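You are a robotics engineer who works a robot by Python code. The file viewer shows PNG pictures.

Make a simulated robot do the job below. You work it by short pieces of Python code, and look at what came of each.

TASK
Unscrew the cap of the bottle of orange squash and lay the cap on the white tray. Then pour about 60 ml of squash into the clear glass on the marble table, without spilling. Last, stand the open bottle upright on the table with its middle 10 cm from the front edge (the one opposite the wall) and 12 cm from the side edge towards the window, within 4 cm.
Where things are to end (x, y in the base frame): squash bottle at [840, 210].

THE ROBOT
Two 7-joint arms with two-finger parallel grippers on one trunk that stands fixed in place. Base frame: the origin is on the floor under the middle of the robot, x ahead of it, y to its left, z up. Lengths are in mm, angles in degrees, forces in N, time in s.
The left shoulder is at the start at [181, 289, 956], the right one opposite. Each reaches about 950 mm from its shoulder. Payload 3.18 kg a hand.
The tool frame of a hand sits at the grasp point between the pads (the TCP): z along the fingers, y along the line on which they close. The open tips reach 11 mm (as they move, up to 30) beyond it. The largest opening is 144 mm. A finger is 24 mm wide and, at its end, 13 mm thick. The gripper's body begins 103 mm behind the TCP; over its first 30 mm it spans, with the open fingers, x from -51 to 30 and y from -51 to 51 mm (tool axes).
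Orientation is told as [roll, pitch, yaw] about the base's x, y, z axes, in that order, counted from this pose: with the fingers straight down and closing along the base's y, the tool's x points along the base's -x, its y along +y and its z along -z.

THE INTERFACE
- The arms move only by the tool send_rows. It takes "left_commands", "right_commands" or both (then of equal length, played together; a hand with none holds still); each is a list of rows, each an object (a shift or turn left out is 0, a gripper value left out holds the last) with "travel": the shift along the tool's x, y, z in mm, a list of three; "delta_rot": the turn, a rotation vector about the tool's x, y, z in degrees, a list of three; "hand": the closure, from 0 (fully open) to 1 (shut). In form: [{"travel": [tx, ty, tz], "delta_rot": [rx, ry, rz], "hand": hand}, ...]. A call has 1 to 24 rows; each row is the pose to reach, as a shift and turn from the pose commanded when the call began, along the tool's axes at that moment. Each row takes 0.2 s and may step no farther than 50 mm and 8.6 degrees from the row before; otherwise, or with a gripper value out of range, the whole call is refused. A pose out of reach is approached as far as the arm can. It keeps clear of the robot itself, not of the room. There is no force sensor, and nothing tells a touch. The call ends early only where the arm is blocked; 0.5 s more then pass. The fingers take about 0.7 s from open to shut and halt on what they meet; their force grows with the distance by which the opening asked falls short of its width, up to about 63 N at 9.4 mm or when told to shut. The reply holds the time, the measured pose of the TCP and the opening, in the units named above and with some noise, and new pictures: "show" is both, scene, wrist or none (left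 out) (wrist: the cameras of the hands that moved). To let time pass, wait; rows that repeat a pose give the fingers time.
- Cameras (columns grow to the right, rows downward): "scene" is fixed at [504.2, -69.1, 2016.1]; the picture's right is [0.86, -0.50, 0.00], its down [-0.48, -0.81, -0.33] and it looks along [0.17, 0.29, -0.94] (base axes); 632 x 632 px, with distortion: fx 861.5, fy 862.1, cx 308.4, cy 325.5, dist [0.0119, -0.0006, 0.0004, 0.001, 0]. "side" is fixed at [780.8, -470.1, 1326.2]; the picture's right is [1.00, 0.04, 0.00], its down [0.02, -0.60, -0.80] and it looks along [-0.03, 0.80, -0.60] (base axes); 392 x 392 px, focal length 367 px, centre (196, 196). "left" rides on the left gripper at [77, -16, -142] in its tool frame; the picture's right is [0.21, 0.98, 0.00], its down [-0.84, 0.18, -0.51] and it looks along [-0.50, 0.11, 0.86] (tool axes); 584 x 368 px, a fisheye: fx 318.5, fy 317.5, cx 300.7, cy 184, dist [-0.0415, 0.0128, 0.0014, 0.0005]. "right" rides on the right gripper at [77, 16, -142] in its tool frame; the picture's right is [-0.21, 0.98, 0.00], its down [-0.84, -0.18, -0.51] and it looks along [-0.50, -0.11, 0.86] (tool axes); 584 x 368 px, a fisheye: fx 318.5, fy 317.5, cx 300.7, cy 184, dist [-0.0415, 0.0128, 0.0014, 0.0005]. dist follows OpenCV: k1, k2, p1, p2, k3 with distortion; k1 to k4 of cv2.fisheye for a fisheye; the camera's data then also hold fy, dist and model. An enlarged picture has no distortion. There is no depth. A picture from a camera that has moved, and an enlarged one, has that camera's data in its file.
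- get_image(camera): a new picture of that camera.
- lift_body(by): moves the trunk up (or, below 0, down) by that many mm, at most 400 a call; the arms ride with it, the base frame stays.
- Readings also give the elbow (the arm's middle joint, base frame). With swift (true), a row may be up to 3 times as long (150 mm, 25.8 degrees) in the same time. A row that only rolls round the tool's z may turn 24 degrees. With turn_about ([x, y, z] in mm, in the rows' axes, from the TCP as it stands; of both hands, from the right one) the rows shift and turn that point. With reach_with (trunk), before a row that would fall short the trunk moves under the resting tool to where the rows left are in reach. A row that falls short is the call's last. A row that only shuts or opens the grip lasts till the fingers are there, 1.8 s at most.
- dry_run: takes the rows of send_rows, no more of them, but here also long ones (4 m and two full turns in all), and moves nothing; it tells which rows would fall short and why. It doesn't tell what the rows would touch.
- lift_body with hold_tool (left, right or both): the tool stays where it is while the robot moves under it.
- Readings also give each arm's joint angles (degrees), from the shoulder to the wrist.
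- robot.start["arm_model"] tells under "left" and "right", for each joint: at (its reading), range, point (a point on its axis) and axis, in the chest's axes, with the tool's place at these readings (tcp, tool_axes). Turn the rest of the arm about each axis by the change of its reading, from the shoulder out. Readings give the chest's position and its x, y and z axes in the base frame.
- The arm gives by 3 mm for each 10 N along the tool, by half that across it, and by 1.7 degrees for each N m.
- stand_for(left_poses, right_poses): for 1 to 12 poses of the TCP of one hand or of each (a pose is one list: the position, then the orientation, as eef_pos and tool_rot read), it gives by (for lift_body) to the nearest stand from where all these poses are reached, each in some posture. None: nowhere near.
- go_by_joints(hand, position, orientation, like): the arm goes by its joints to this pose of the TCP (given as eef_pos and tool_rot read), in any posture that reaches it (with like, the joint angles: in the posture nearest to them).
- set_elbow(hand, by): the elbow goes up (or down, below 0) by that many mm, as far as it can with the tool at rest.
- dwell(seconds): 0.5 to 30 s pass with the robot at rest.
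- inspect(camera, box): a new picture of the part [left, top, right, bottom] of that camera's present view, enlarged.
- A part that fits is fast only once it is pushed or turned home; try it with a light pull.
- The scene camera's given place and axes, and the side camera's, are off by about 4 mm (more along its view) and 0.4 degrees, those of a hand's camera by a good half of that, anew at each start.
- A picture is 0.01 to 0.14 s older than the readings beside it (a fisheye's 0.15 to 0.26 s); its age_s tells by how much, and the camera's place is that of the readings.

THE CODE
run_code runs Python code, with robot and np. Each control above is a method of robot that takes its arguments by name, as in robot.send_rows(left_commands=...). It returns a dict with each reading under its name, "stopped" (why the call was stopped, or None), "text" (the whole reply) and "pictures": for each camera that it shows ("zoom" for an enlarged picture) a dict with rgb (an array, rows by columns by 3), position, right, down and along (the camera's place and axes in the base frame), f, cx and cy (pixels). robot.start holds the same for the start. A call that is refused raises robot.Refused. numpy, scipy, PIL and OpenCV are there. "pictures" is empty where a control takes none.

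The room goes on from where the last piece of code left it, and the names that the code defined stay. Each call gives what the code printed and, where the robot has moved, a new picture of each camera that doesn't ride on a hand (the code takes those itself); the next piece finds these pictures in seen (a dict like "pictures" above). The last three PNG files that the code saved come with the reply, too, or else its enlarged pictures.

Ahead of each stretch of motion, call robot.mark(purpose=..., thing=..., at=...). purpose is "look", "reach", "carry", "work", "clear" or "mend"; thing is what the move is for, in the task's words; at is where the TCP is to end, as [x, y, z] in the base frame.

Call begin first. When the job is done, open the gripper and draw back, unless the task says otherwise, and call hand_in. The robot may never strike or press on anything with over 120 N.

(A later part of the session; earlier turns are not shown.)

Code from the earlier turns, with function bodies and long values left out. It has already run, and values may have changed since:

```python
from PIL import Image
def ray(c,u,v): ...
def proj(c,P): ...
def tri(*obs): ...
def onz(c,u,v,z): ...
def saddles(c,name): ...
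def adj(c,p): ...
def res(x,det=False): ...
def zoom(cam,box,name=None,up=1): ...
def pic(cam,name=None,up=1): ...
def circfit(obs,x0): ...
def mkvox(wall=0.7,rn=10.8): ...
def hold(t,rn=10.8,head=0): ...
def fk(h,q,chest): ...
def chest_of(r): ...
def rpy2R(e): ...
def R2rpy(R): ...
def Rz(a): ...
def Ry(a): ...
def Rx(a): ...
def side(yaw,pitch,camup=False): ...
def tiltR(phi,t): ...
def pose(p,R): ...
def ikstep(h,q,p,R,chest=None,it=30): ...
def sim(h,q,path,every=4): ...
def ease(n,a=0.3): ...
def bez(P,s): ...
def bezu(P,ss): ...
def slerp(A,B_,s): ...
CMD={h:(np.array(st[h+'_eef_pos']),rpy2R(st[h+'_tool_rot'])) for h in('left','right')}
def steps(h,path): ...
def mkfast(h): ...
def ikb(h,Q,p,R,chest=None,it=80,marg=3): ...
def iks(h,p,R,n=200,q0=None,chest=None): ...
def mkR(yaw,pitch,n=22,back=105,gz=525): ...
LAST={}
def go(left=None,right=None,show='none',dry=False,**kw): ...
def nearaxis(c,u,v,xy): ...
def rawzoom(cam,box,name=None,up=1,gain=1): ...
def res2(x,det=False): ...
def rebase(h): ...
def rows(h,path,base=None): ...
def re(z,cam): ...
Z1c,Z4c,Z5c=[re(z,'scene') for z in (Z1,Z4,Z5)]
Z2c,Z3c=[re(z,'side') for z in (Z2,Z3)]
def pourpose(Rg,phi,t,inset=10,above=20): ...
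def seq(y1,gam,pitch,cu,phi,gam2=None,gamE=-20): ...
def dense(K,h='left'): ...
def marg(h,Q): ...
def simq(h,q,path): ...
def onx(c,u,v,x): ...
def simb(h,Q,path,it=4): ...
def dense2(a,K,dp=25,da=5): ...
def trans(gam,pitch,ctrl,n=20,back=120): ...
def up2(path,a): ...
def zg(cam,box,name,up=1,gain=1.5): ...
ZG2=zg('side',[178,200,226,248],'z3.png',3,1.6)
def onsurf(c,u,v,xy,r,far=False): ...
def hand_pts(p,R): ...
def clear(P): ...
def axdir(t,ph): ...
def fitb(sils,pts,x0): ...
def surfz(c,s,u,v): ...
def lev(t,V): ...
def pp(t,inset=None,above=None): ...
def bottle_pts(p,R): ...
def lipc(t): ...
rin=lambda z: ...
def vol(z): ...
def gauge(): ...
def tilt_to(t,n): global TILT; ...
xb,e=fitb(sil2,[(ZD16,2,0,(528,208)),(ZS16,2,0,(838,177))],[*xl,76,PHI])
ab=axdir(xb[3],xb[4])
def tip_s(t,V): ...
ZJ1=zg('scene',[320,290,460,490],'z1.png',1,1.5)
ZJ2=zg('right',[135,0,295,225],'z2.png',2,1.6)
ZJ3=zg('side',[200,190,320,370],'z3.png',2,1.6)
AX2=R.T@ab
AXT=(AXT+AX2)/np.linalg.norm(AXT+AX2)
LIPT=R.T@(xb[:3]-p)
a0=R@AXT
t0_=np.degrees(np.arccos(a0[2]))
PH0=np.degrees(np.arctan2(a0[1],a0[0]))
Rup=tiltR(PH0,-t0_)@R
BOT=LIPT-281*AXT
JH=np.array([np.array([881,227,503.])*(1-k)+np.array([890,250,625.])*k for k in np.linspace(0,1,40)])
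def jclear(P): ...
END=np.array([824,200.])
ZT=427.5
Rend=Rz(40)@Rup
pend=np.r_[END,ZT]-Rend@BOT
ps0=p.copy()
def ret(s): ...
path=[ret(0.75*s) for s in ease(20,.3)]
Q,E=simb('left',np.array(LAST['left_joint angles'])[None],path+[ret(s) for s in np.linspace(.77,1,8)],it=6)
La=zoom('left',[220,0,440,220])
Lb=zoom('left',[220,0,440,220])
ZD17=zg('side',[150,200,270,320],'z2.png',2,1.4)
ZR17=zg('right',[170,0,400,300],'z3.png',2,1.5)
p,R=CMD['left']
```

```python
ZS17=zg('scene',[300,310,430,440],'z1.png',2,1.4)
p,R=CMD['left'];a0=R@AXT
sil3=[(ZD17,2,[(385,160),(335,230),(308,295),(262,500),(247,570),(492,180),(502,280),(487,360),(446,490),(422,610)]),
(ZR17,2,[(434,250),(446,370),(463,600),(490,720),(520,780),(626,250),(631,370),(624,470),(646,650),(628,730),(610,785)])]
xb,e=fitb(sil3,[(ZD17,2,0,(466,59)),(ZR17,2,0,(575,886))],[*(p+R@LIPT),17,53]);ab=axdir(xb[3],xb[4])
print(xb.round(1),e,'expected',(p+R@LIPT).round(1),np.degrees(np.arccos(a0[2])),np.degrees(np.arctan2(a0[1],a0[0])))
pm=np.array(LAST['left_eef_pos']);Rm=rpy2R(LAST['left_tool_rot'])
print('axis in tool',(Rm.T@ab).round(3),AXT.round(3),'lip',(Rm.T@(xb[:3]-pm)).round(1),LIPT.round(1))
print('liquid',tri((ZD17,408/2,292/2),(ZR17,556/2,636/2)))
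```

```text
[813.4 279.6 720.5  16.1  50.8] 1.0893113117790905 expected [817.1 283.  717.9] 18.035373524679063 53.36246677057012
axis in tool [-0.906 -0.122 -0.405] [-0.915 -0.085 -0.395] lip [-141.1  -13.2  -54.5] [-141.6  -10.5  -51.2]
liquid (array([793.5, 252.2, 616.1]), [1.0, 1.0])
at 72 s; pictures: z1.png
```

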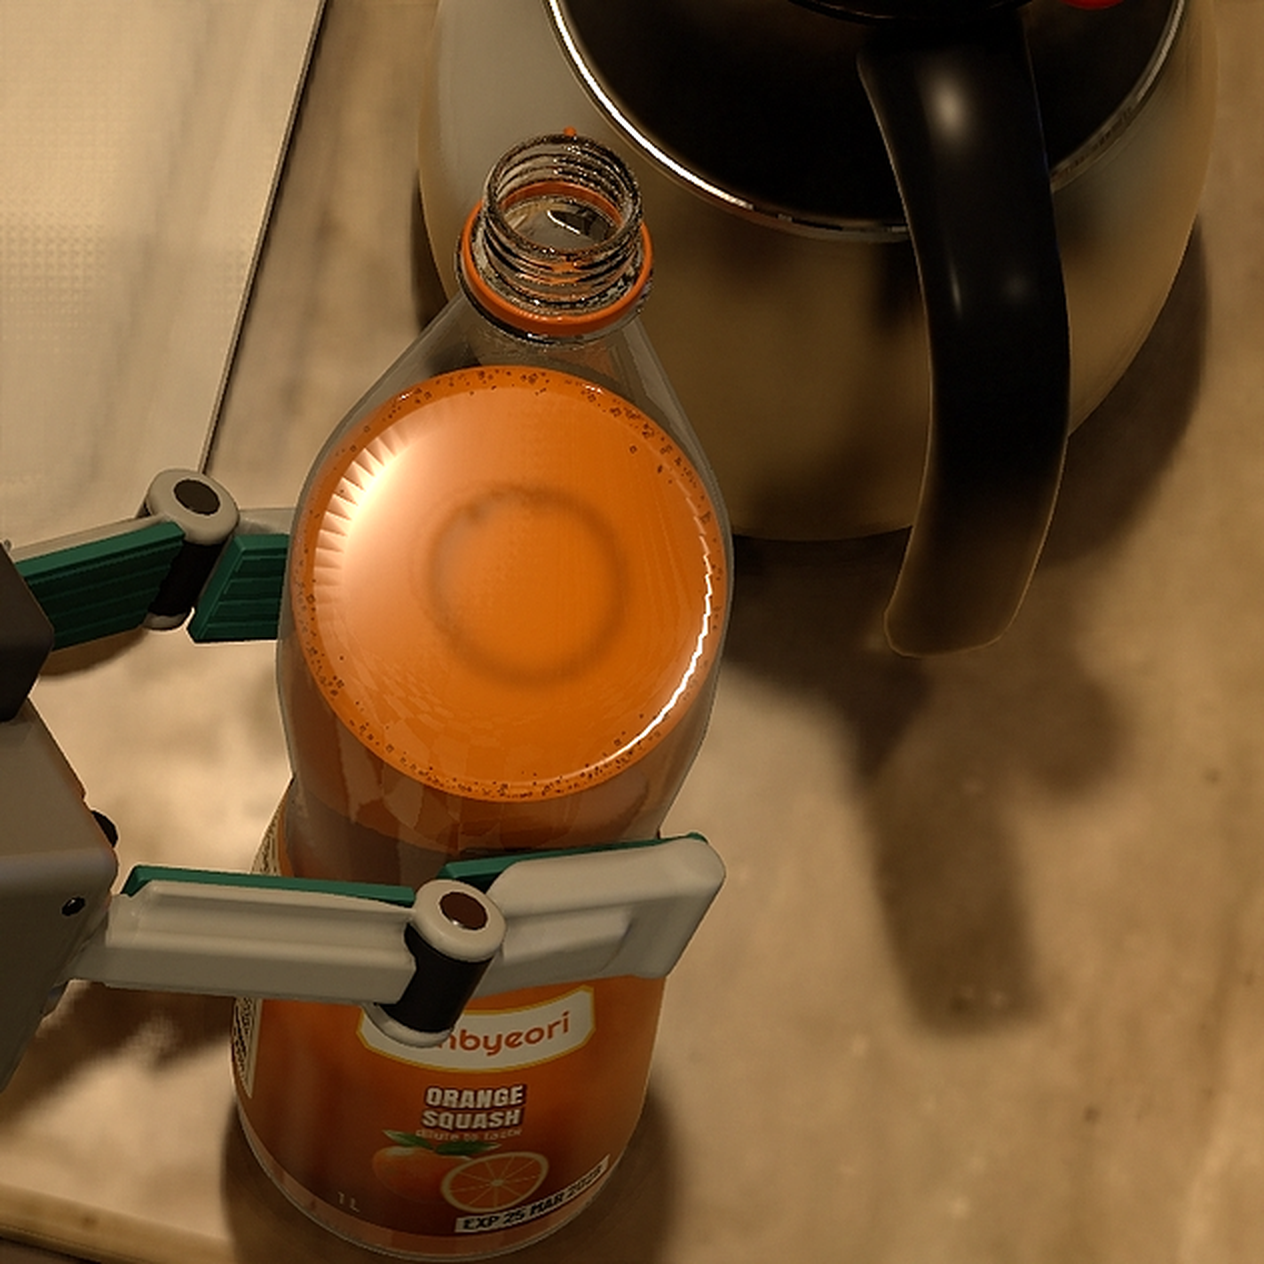

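```python
sil3b=sil3+[(ZS17,2,[(400,370),(310,470),(279,650),(238,1000),(232,1080),(680,400),(732,560),(715,700),(655,1040),(635,1130)])]
lipP=tri((ZD17,466/2,59/2),(ZR17,575/2,886/2),(ZS17,563/2,195/2));liqP=tri((ZD17,408/2,292/2),(ZR17,556/2,636/2),(ZS17,511/2,583/2));print(lipP,liqP,'level s',np.linalg.norm(lipP[0]-liqP[0]))
xb,e=fitb(sil3b,[(ZD17,2,0,(466,59)),(ZR17,2,0,(575,886)),(ZS17,2,0,(563,195))],[*lipP[0],17,53]);ab=axdir(xb[3],xb[4]);print(xb.round(1),e,(Rm.T@ab).round(3))
AXT=(AXT+Rm.T@ab);AXT/=np.linalg.norm(AXT);LIPT=(LIPT+R.T@(xb[:3]-p))/2;BOT=LIPT-281*AXT
a0=R@AXT;t1=np.degrees(np.arccos(a0[2]));PH1=np.degrees(np.arctan2(a0[1],a0[0]));Rup1=tiltR(PH1,-t1)@R
spin=5-np.degrees(np.arctan2(Rup1[1,2],Rup1[0,2]));print(t1,PH1,spin)
Rend=Rz(spin)@Rup1;pend=np.r_[END,ZT]-Rend@BOT;b0=p+R@BOT
path=[]
for s in ease(12,.35):
    w=min(1,s/0.92);Rr=tiltR(PH1,t1*(1-w))@Rz(spin*w)@Rup1
    low0=b0[2]-37*np.sin(np.radians(t1))-ZT
    bz=ZT+low0+(4-low0)*s**3+37*np.sin(np.radians(t1*(1-w)))
    path.append((np.r_[b0[:2]+(END-b0[:2])*s,bz]-Rr@BOT,Rr))
print([jclear(bottle_pts(*x)) for x in path[::3]],low0)
t=go(path,dry=True)
if 'every row' in t:
    robot.mark(purpose='carry',thing='squash bottle',at=[float(x) for x in pend])
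    r=go(path)
    ZD18=zg('side',[170,210,280,320],'z1.png',2,1.4);ZR18=zg('right',[120,0,350,300],'z2.png',2,1.5);ZS18=zg('scene',[320,330,440,450],'z3.png',1,1.4)
    p,R=CMD['left'];print(proj(ZD18,[p+R@LIPT,p+R@BOT])*2,proj(ZR18,[p+R@LIPT,p+R@BOT])*2,proj(ZS18,[p+R@LIPT,p+R@BOT]))
```

```text
(array([813.4, 279.6, 720.1]), [1.0, 1.4, 0.6]) (array([793.5, 251.6, 616.5]), [0.8, 1.1, 0.3]) level s 109.14655285440766
[813.6 279.4 720.7  17.8  53.3] 1.209454147357905 [-0.911 -0.09  -0.401]
17.796715277649774 53.641368947336495 11.94250743334712
[(58, 43), (60, 37), (57, 28), (54, 17)] 12.916225427981203
every row is in reach [array([8.2, 3. ])]
left [814.1, 196.0, 560.4] err [-2.  -2.5 -0.9] [-0.1  0.2 -0.3] w 74.3 [89.3, 33.3, -83.3, 96.9, 7.4, -79.4, 121.3]
t 74.3 stopped None
[[397.10015976 154.91786741]
 [360.95234119 661.95068397]] [[679.54609307 865.0103922 ]
 [605.40696595 248.47870546]] [[365.82846013 210.63879948]
 [289.08231869 440.35872951]]
at 74 s; pictures: scene, side, z1.png, z2.png, z3.png
```

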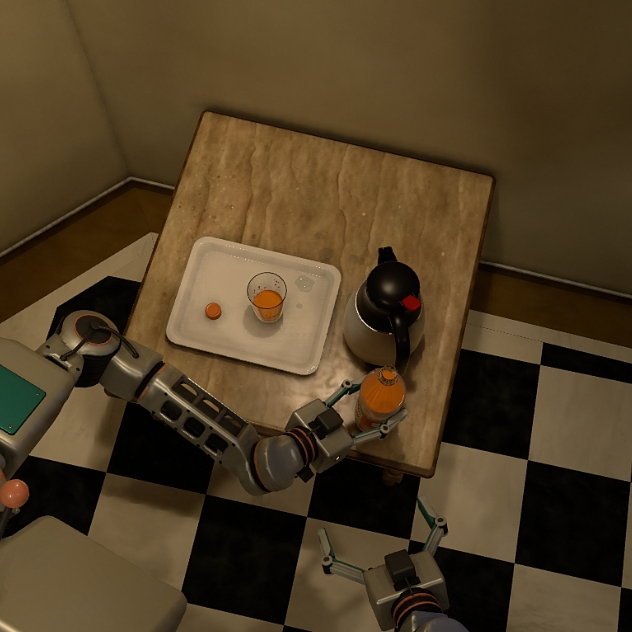

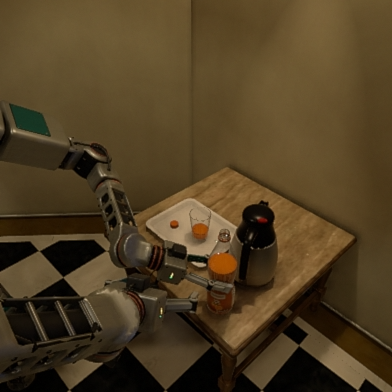

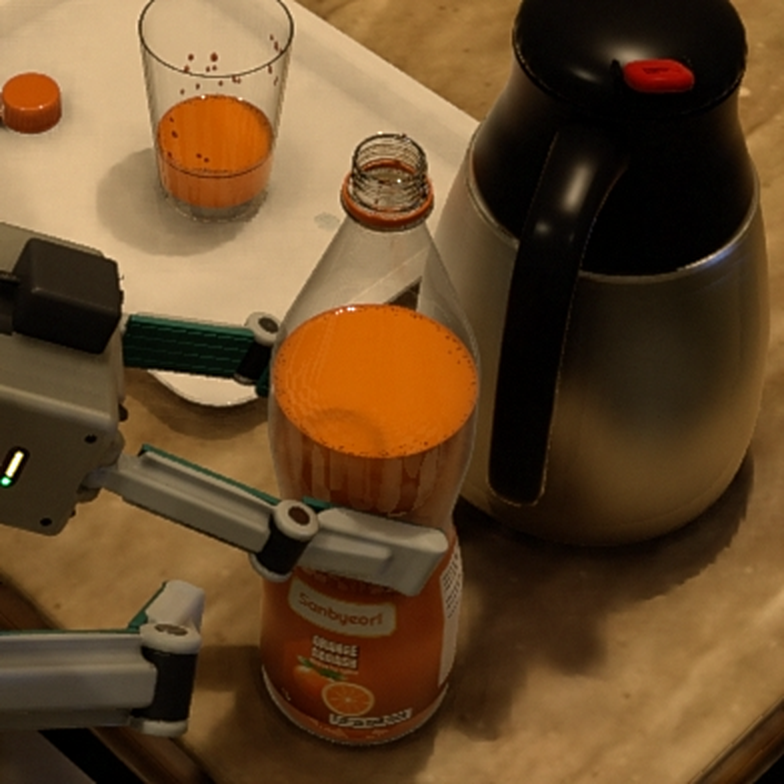

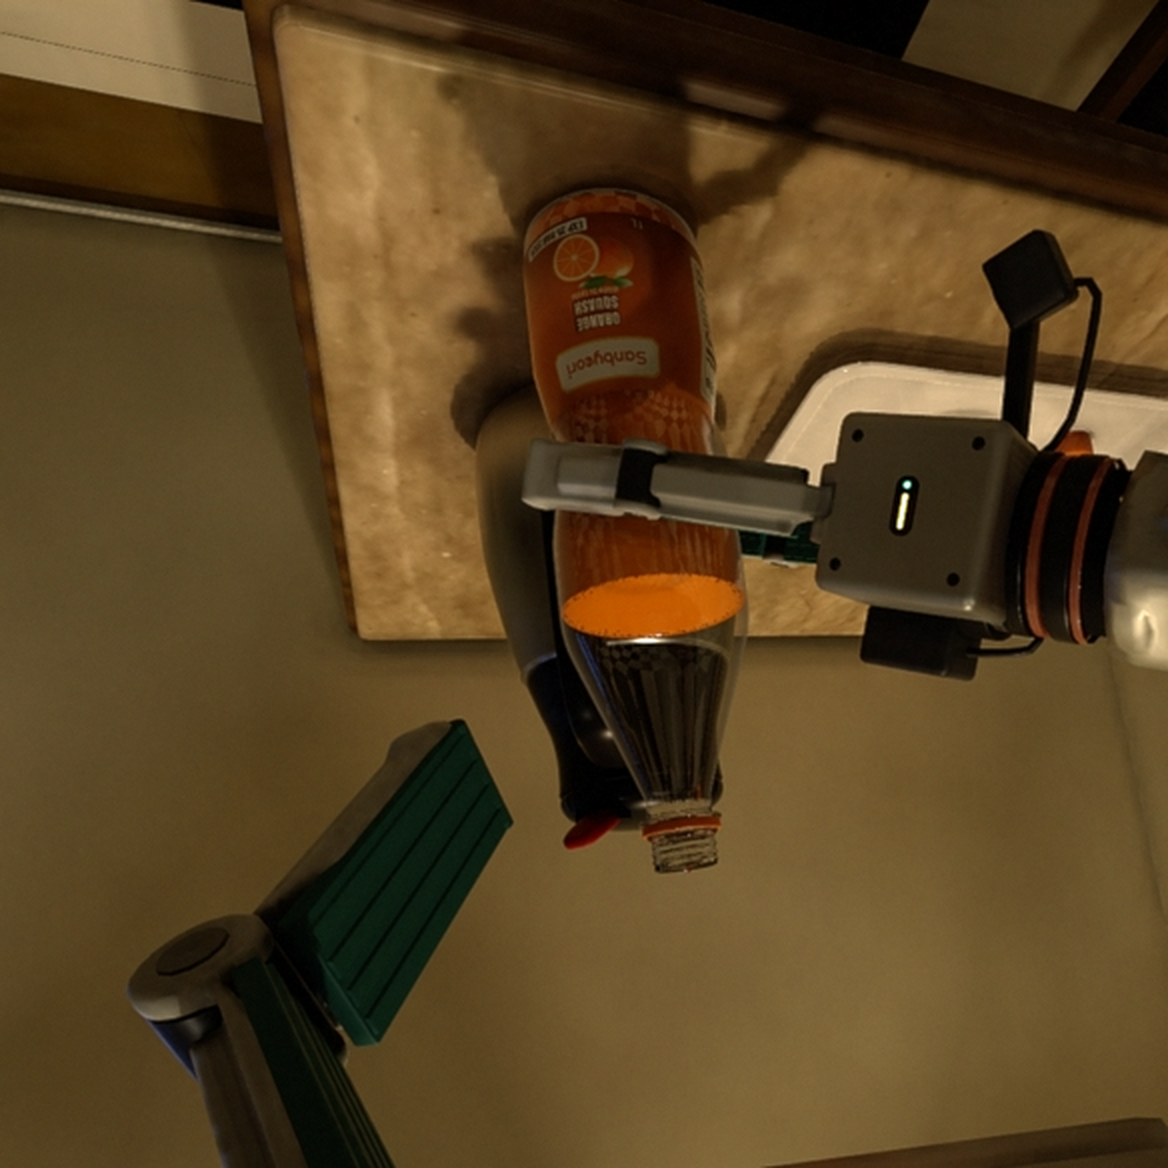

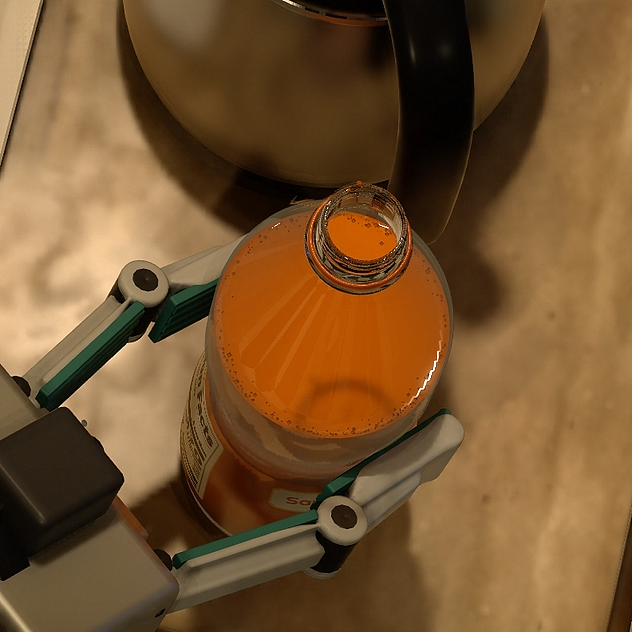

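```python
lipP=tri((ZD18,390/2,158/2),(ZS18,362,218));liqP=tri((ZD18,375/2,381/2),(ZS18,331,322));print(lipP,liqP)
print('start: lip',tri((ZG2,127/3,228/3),(Z4c,364,170)),'liq',tri((Z3c,364/2,323/2),(Z4c,364,279)))
print(tri((ZD18,390/2,158/2),(ZS18,362,218),(ZR18,686/2,862/2)),tri((ZD18,375/2,381/2),(ZS18,331,322),(ZR18,653/2,605/2)))
p,R=CMD['left'];dz=float(np.clip(lipP[0][2]-708.5+0.8,3,7));print('down',dz)
robot.mark(purpose='carry',thing='squash bottle',at=[float(x) for x in p-[0,0,dz]])
r=go([(p-[0,0,dz*s],R) for s in(.3,.65,.9,1)])
ZD19=zg('side',[170,210,280,320],'z1.png',2,1.4);ZR19=zg('right',[120,0,350,300],'z2.png',2,1.5)
```

```text
(array([821.7, 198.6, 712.3]), [0.2, 0.2]) (array([821.6, 197. , 602.2]), [0.0, 0.0])
start: lip (array([713.5, 288.4, 707.4]), [0.2, 0.2]) liq (array([713.5, 287.7, 609.9]), [0.3, 0.3])
(array([821.4, 199.1, 711.9]), [0.2, 0.7, 0.8]) (array([821.1, 196.8, 603.5]), [0.9, 0.3, 1.1])
down 4.599999999999954
left [814.5, 197.7, 556.6] err [-1.6 -0.8 -0.1] [-0.1  0.2 -0.4] w 74.3 [89.0, 33.2, -83.4, 96.2, 6.8, -78.8, 121.4]
t 75.5 stopped None
at 76 s; pictures: scene, side, z1.png, z2.png
```

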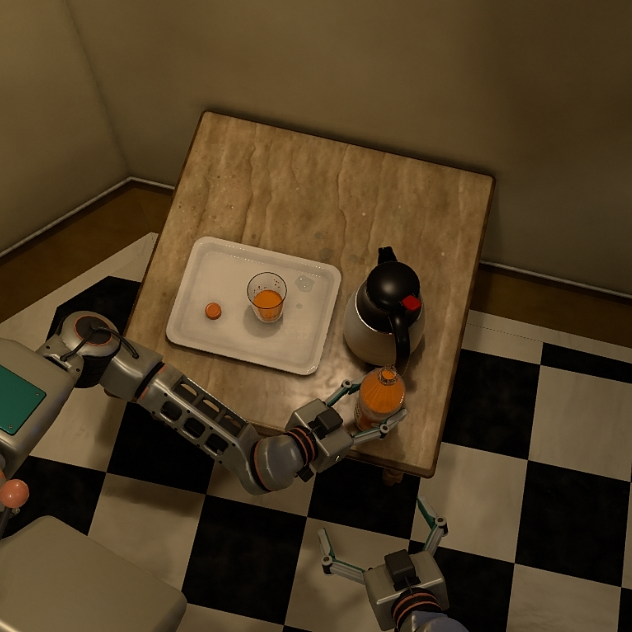

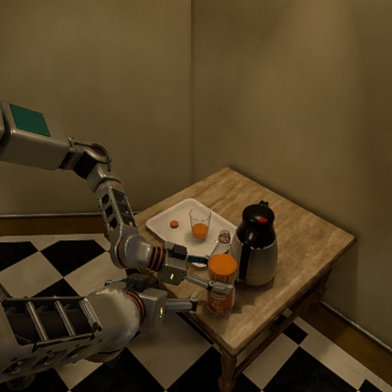

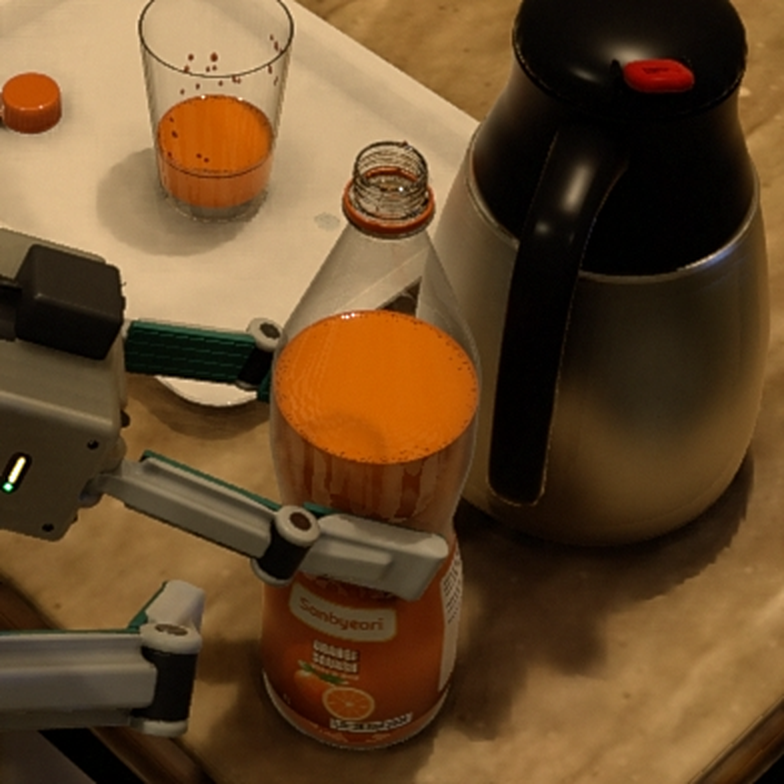

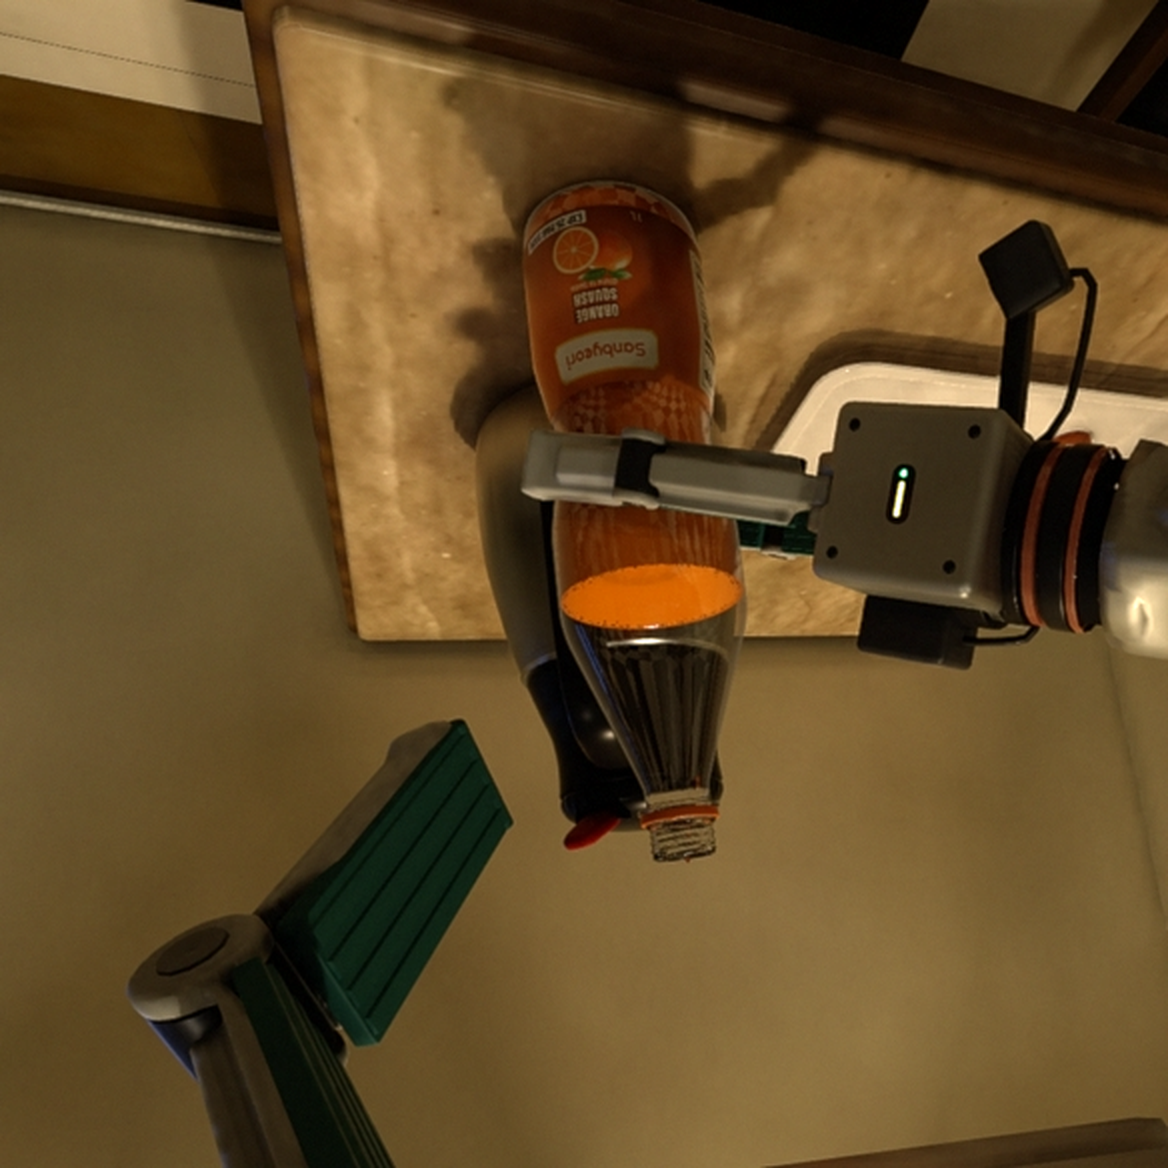

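```python
p,R=CMD['left'];p1=p-[0,0,1.3]
pb=p1-150*R[:,2]+[0,0,25]
path=[(p1,R,1.0),(p1,R,0.5),(p1,R,0.42),(p1,R,0.26)]+[(q,R,0.26*(1-np.clip((s-.45)/.5,0,1))) for q,s in zip(bezu([p1,p1-100*R[:,2],pb],ease(11,.35)),ease(11,.35))]
t=go(path,dry=True)
if 'every row' in t:
    robot.mark(purpose='clear',thing='squash bottle',at=[float(x) for x in pb])
    r=go(path)
    ZD20=zg('side',[140,190,290,340],'z1.png',3,1.4);ZS20=zg('scene',[160,225,450,480],'z2.png',2,1.4);ZR20=zg('right',[120,0,350,300],'z3.png',1,1.5)
```

```text
every row is in reach [array([22.7,  0. ])]
left [677.2, 184.9, 640.4] err [-1.9 -1.6  0.2] [-0.2  0.1 -0.2] w 142.3 [79.6, 39.4, -77.2, 127.9, 15.3, -107.9, 123.5]
t 79.6 stopped None
at 80 s; pictures: scene, side, z1.png, z2.png, z3.png
```

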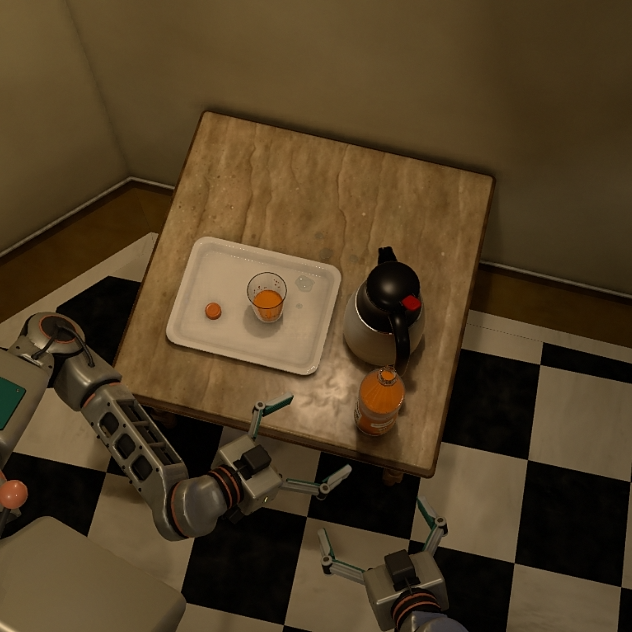

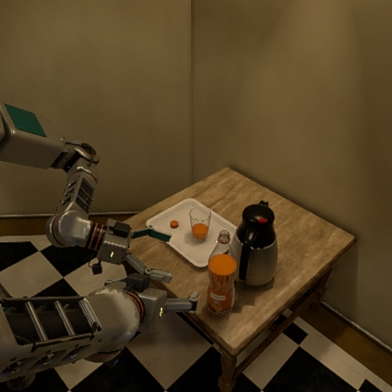

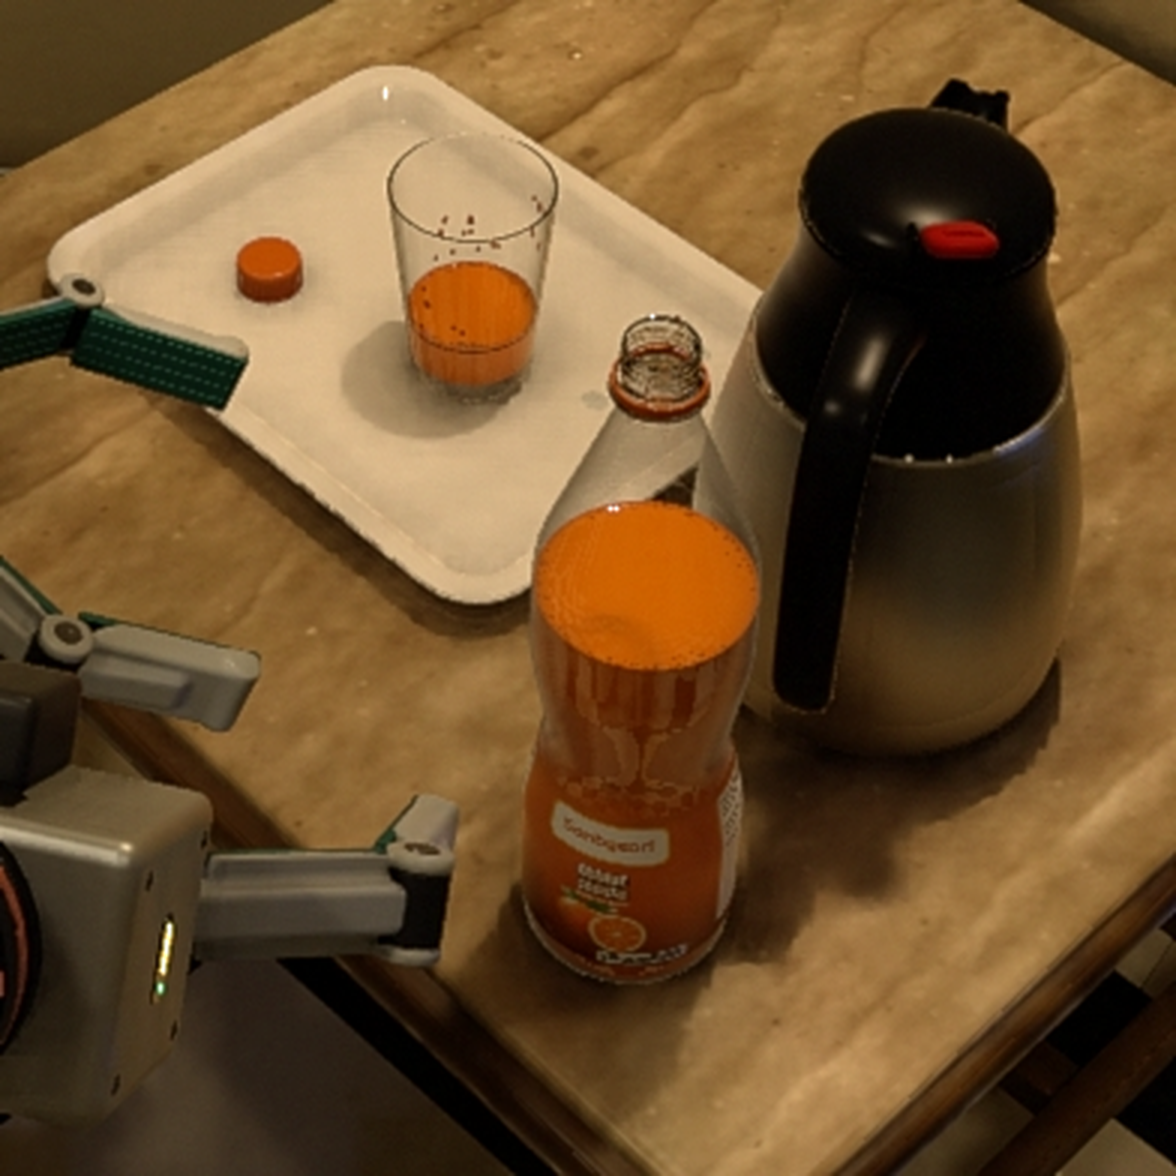

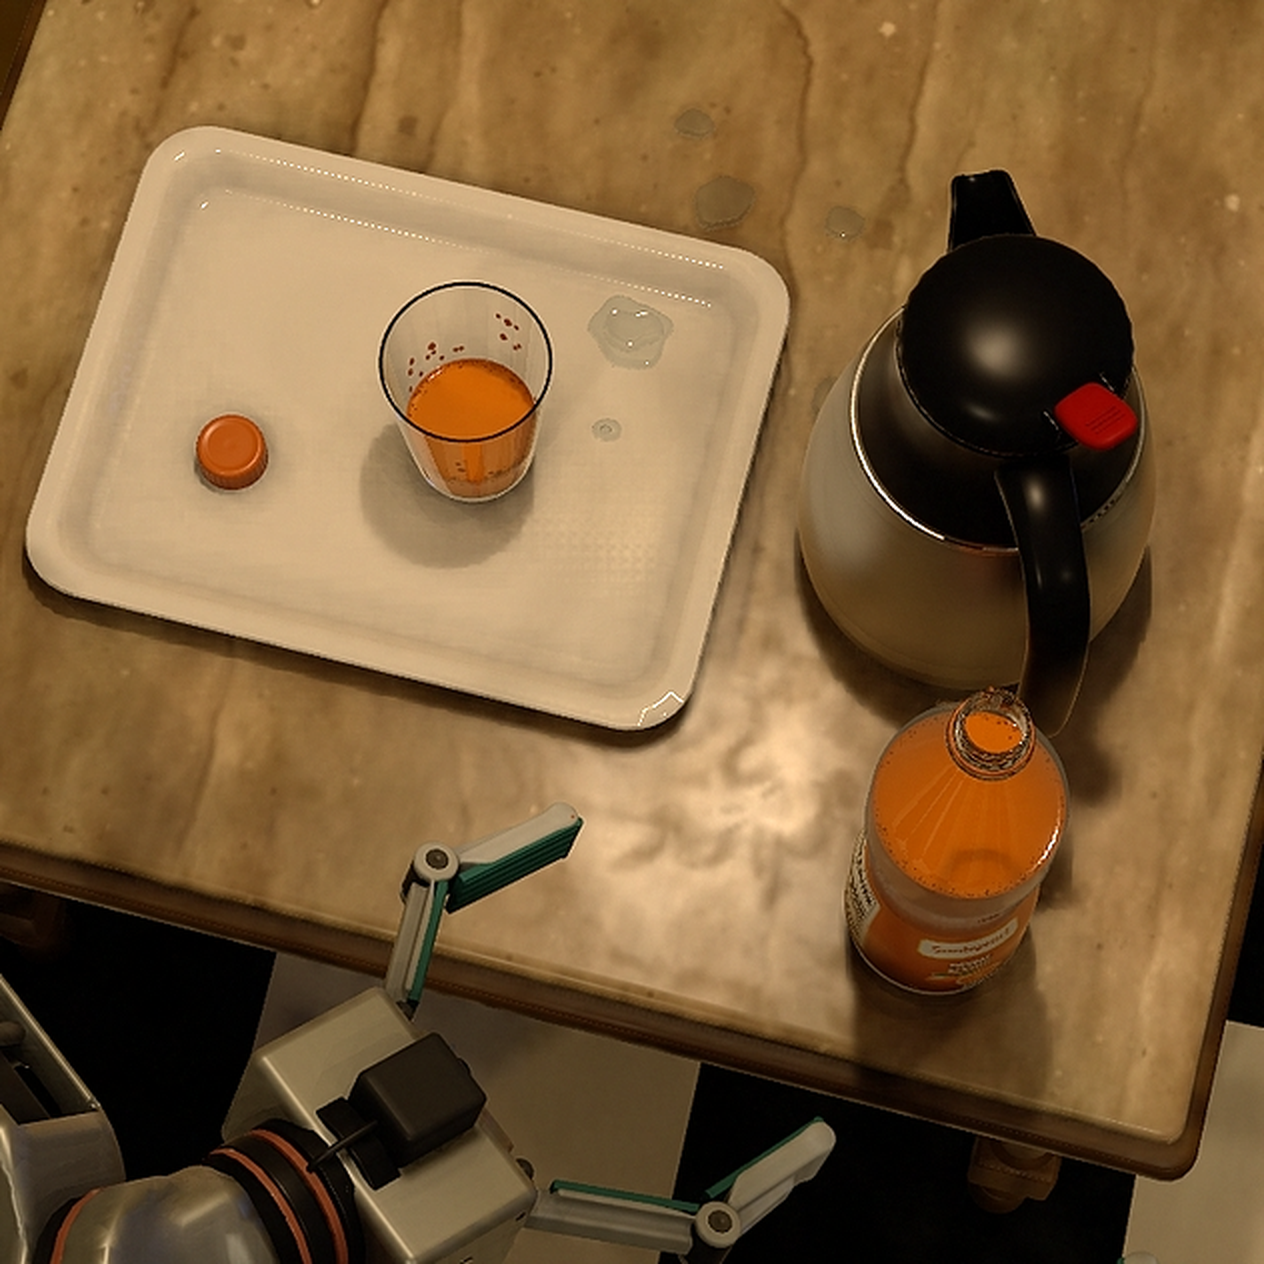

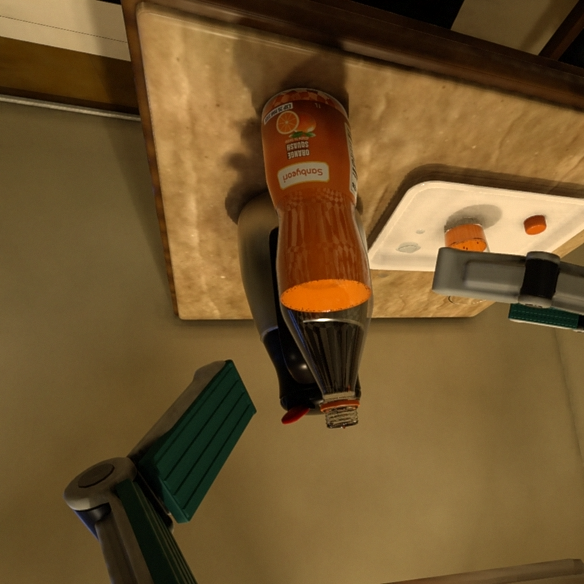

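```python
lipP=tri((ZD20,661/3,340/3),(ZS20,995/2,721/2));liqP=tri((ZD20,647/3,585/3),(ZS20,968/2,804/2));print(lipP,liqP,np.linalg.norm(liqP[0][:2]-[840,210]))
print(gauge()[:2])
```

```text
(array([820.7, 197.6, 709.2]), [0.1, 0.1]) (array([821.3, 197.6, 597. ]), [0.4, 0.4]) 22.437691503361076
(464.97831512691556, 57.21707854865849)
at 80 s; pictures: 244_zoom.png
```

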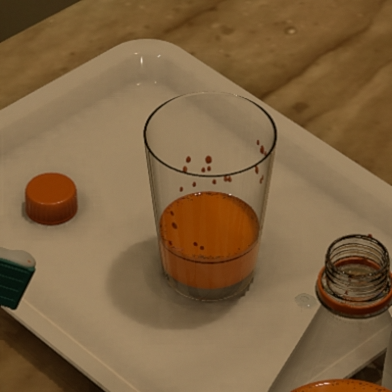

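Request:
hand_in()

```text
Handed in.
```

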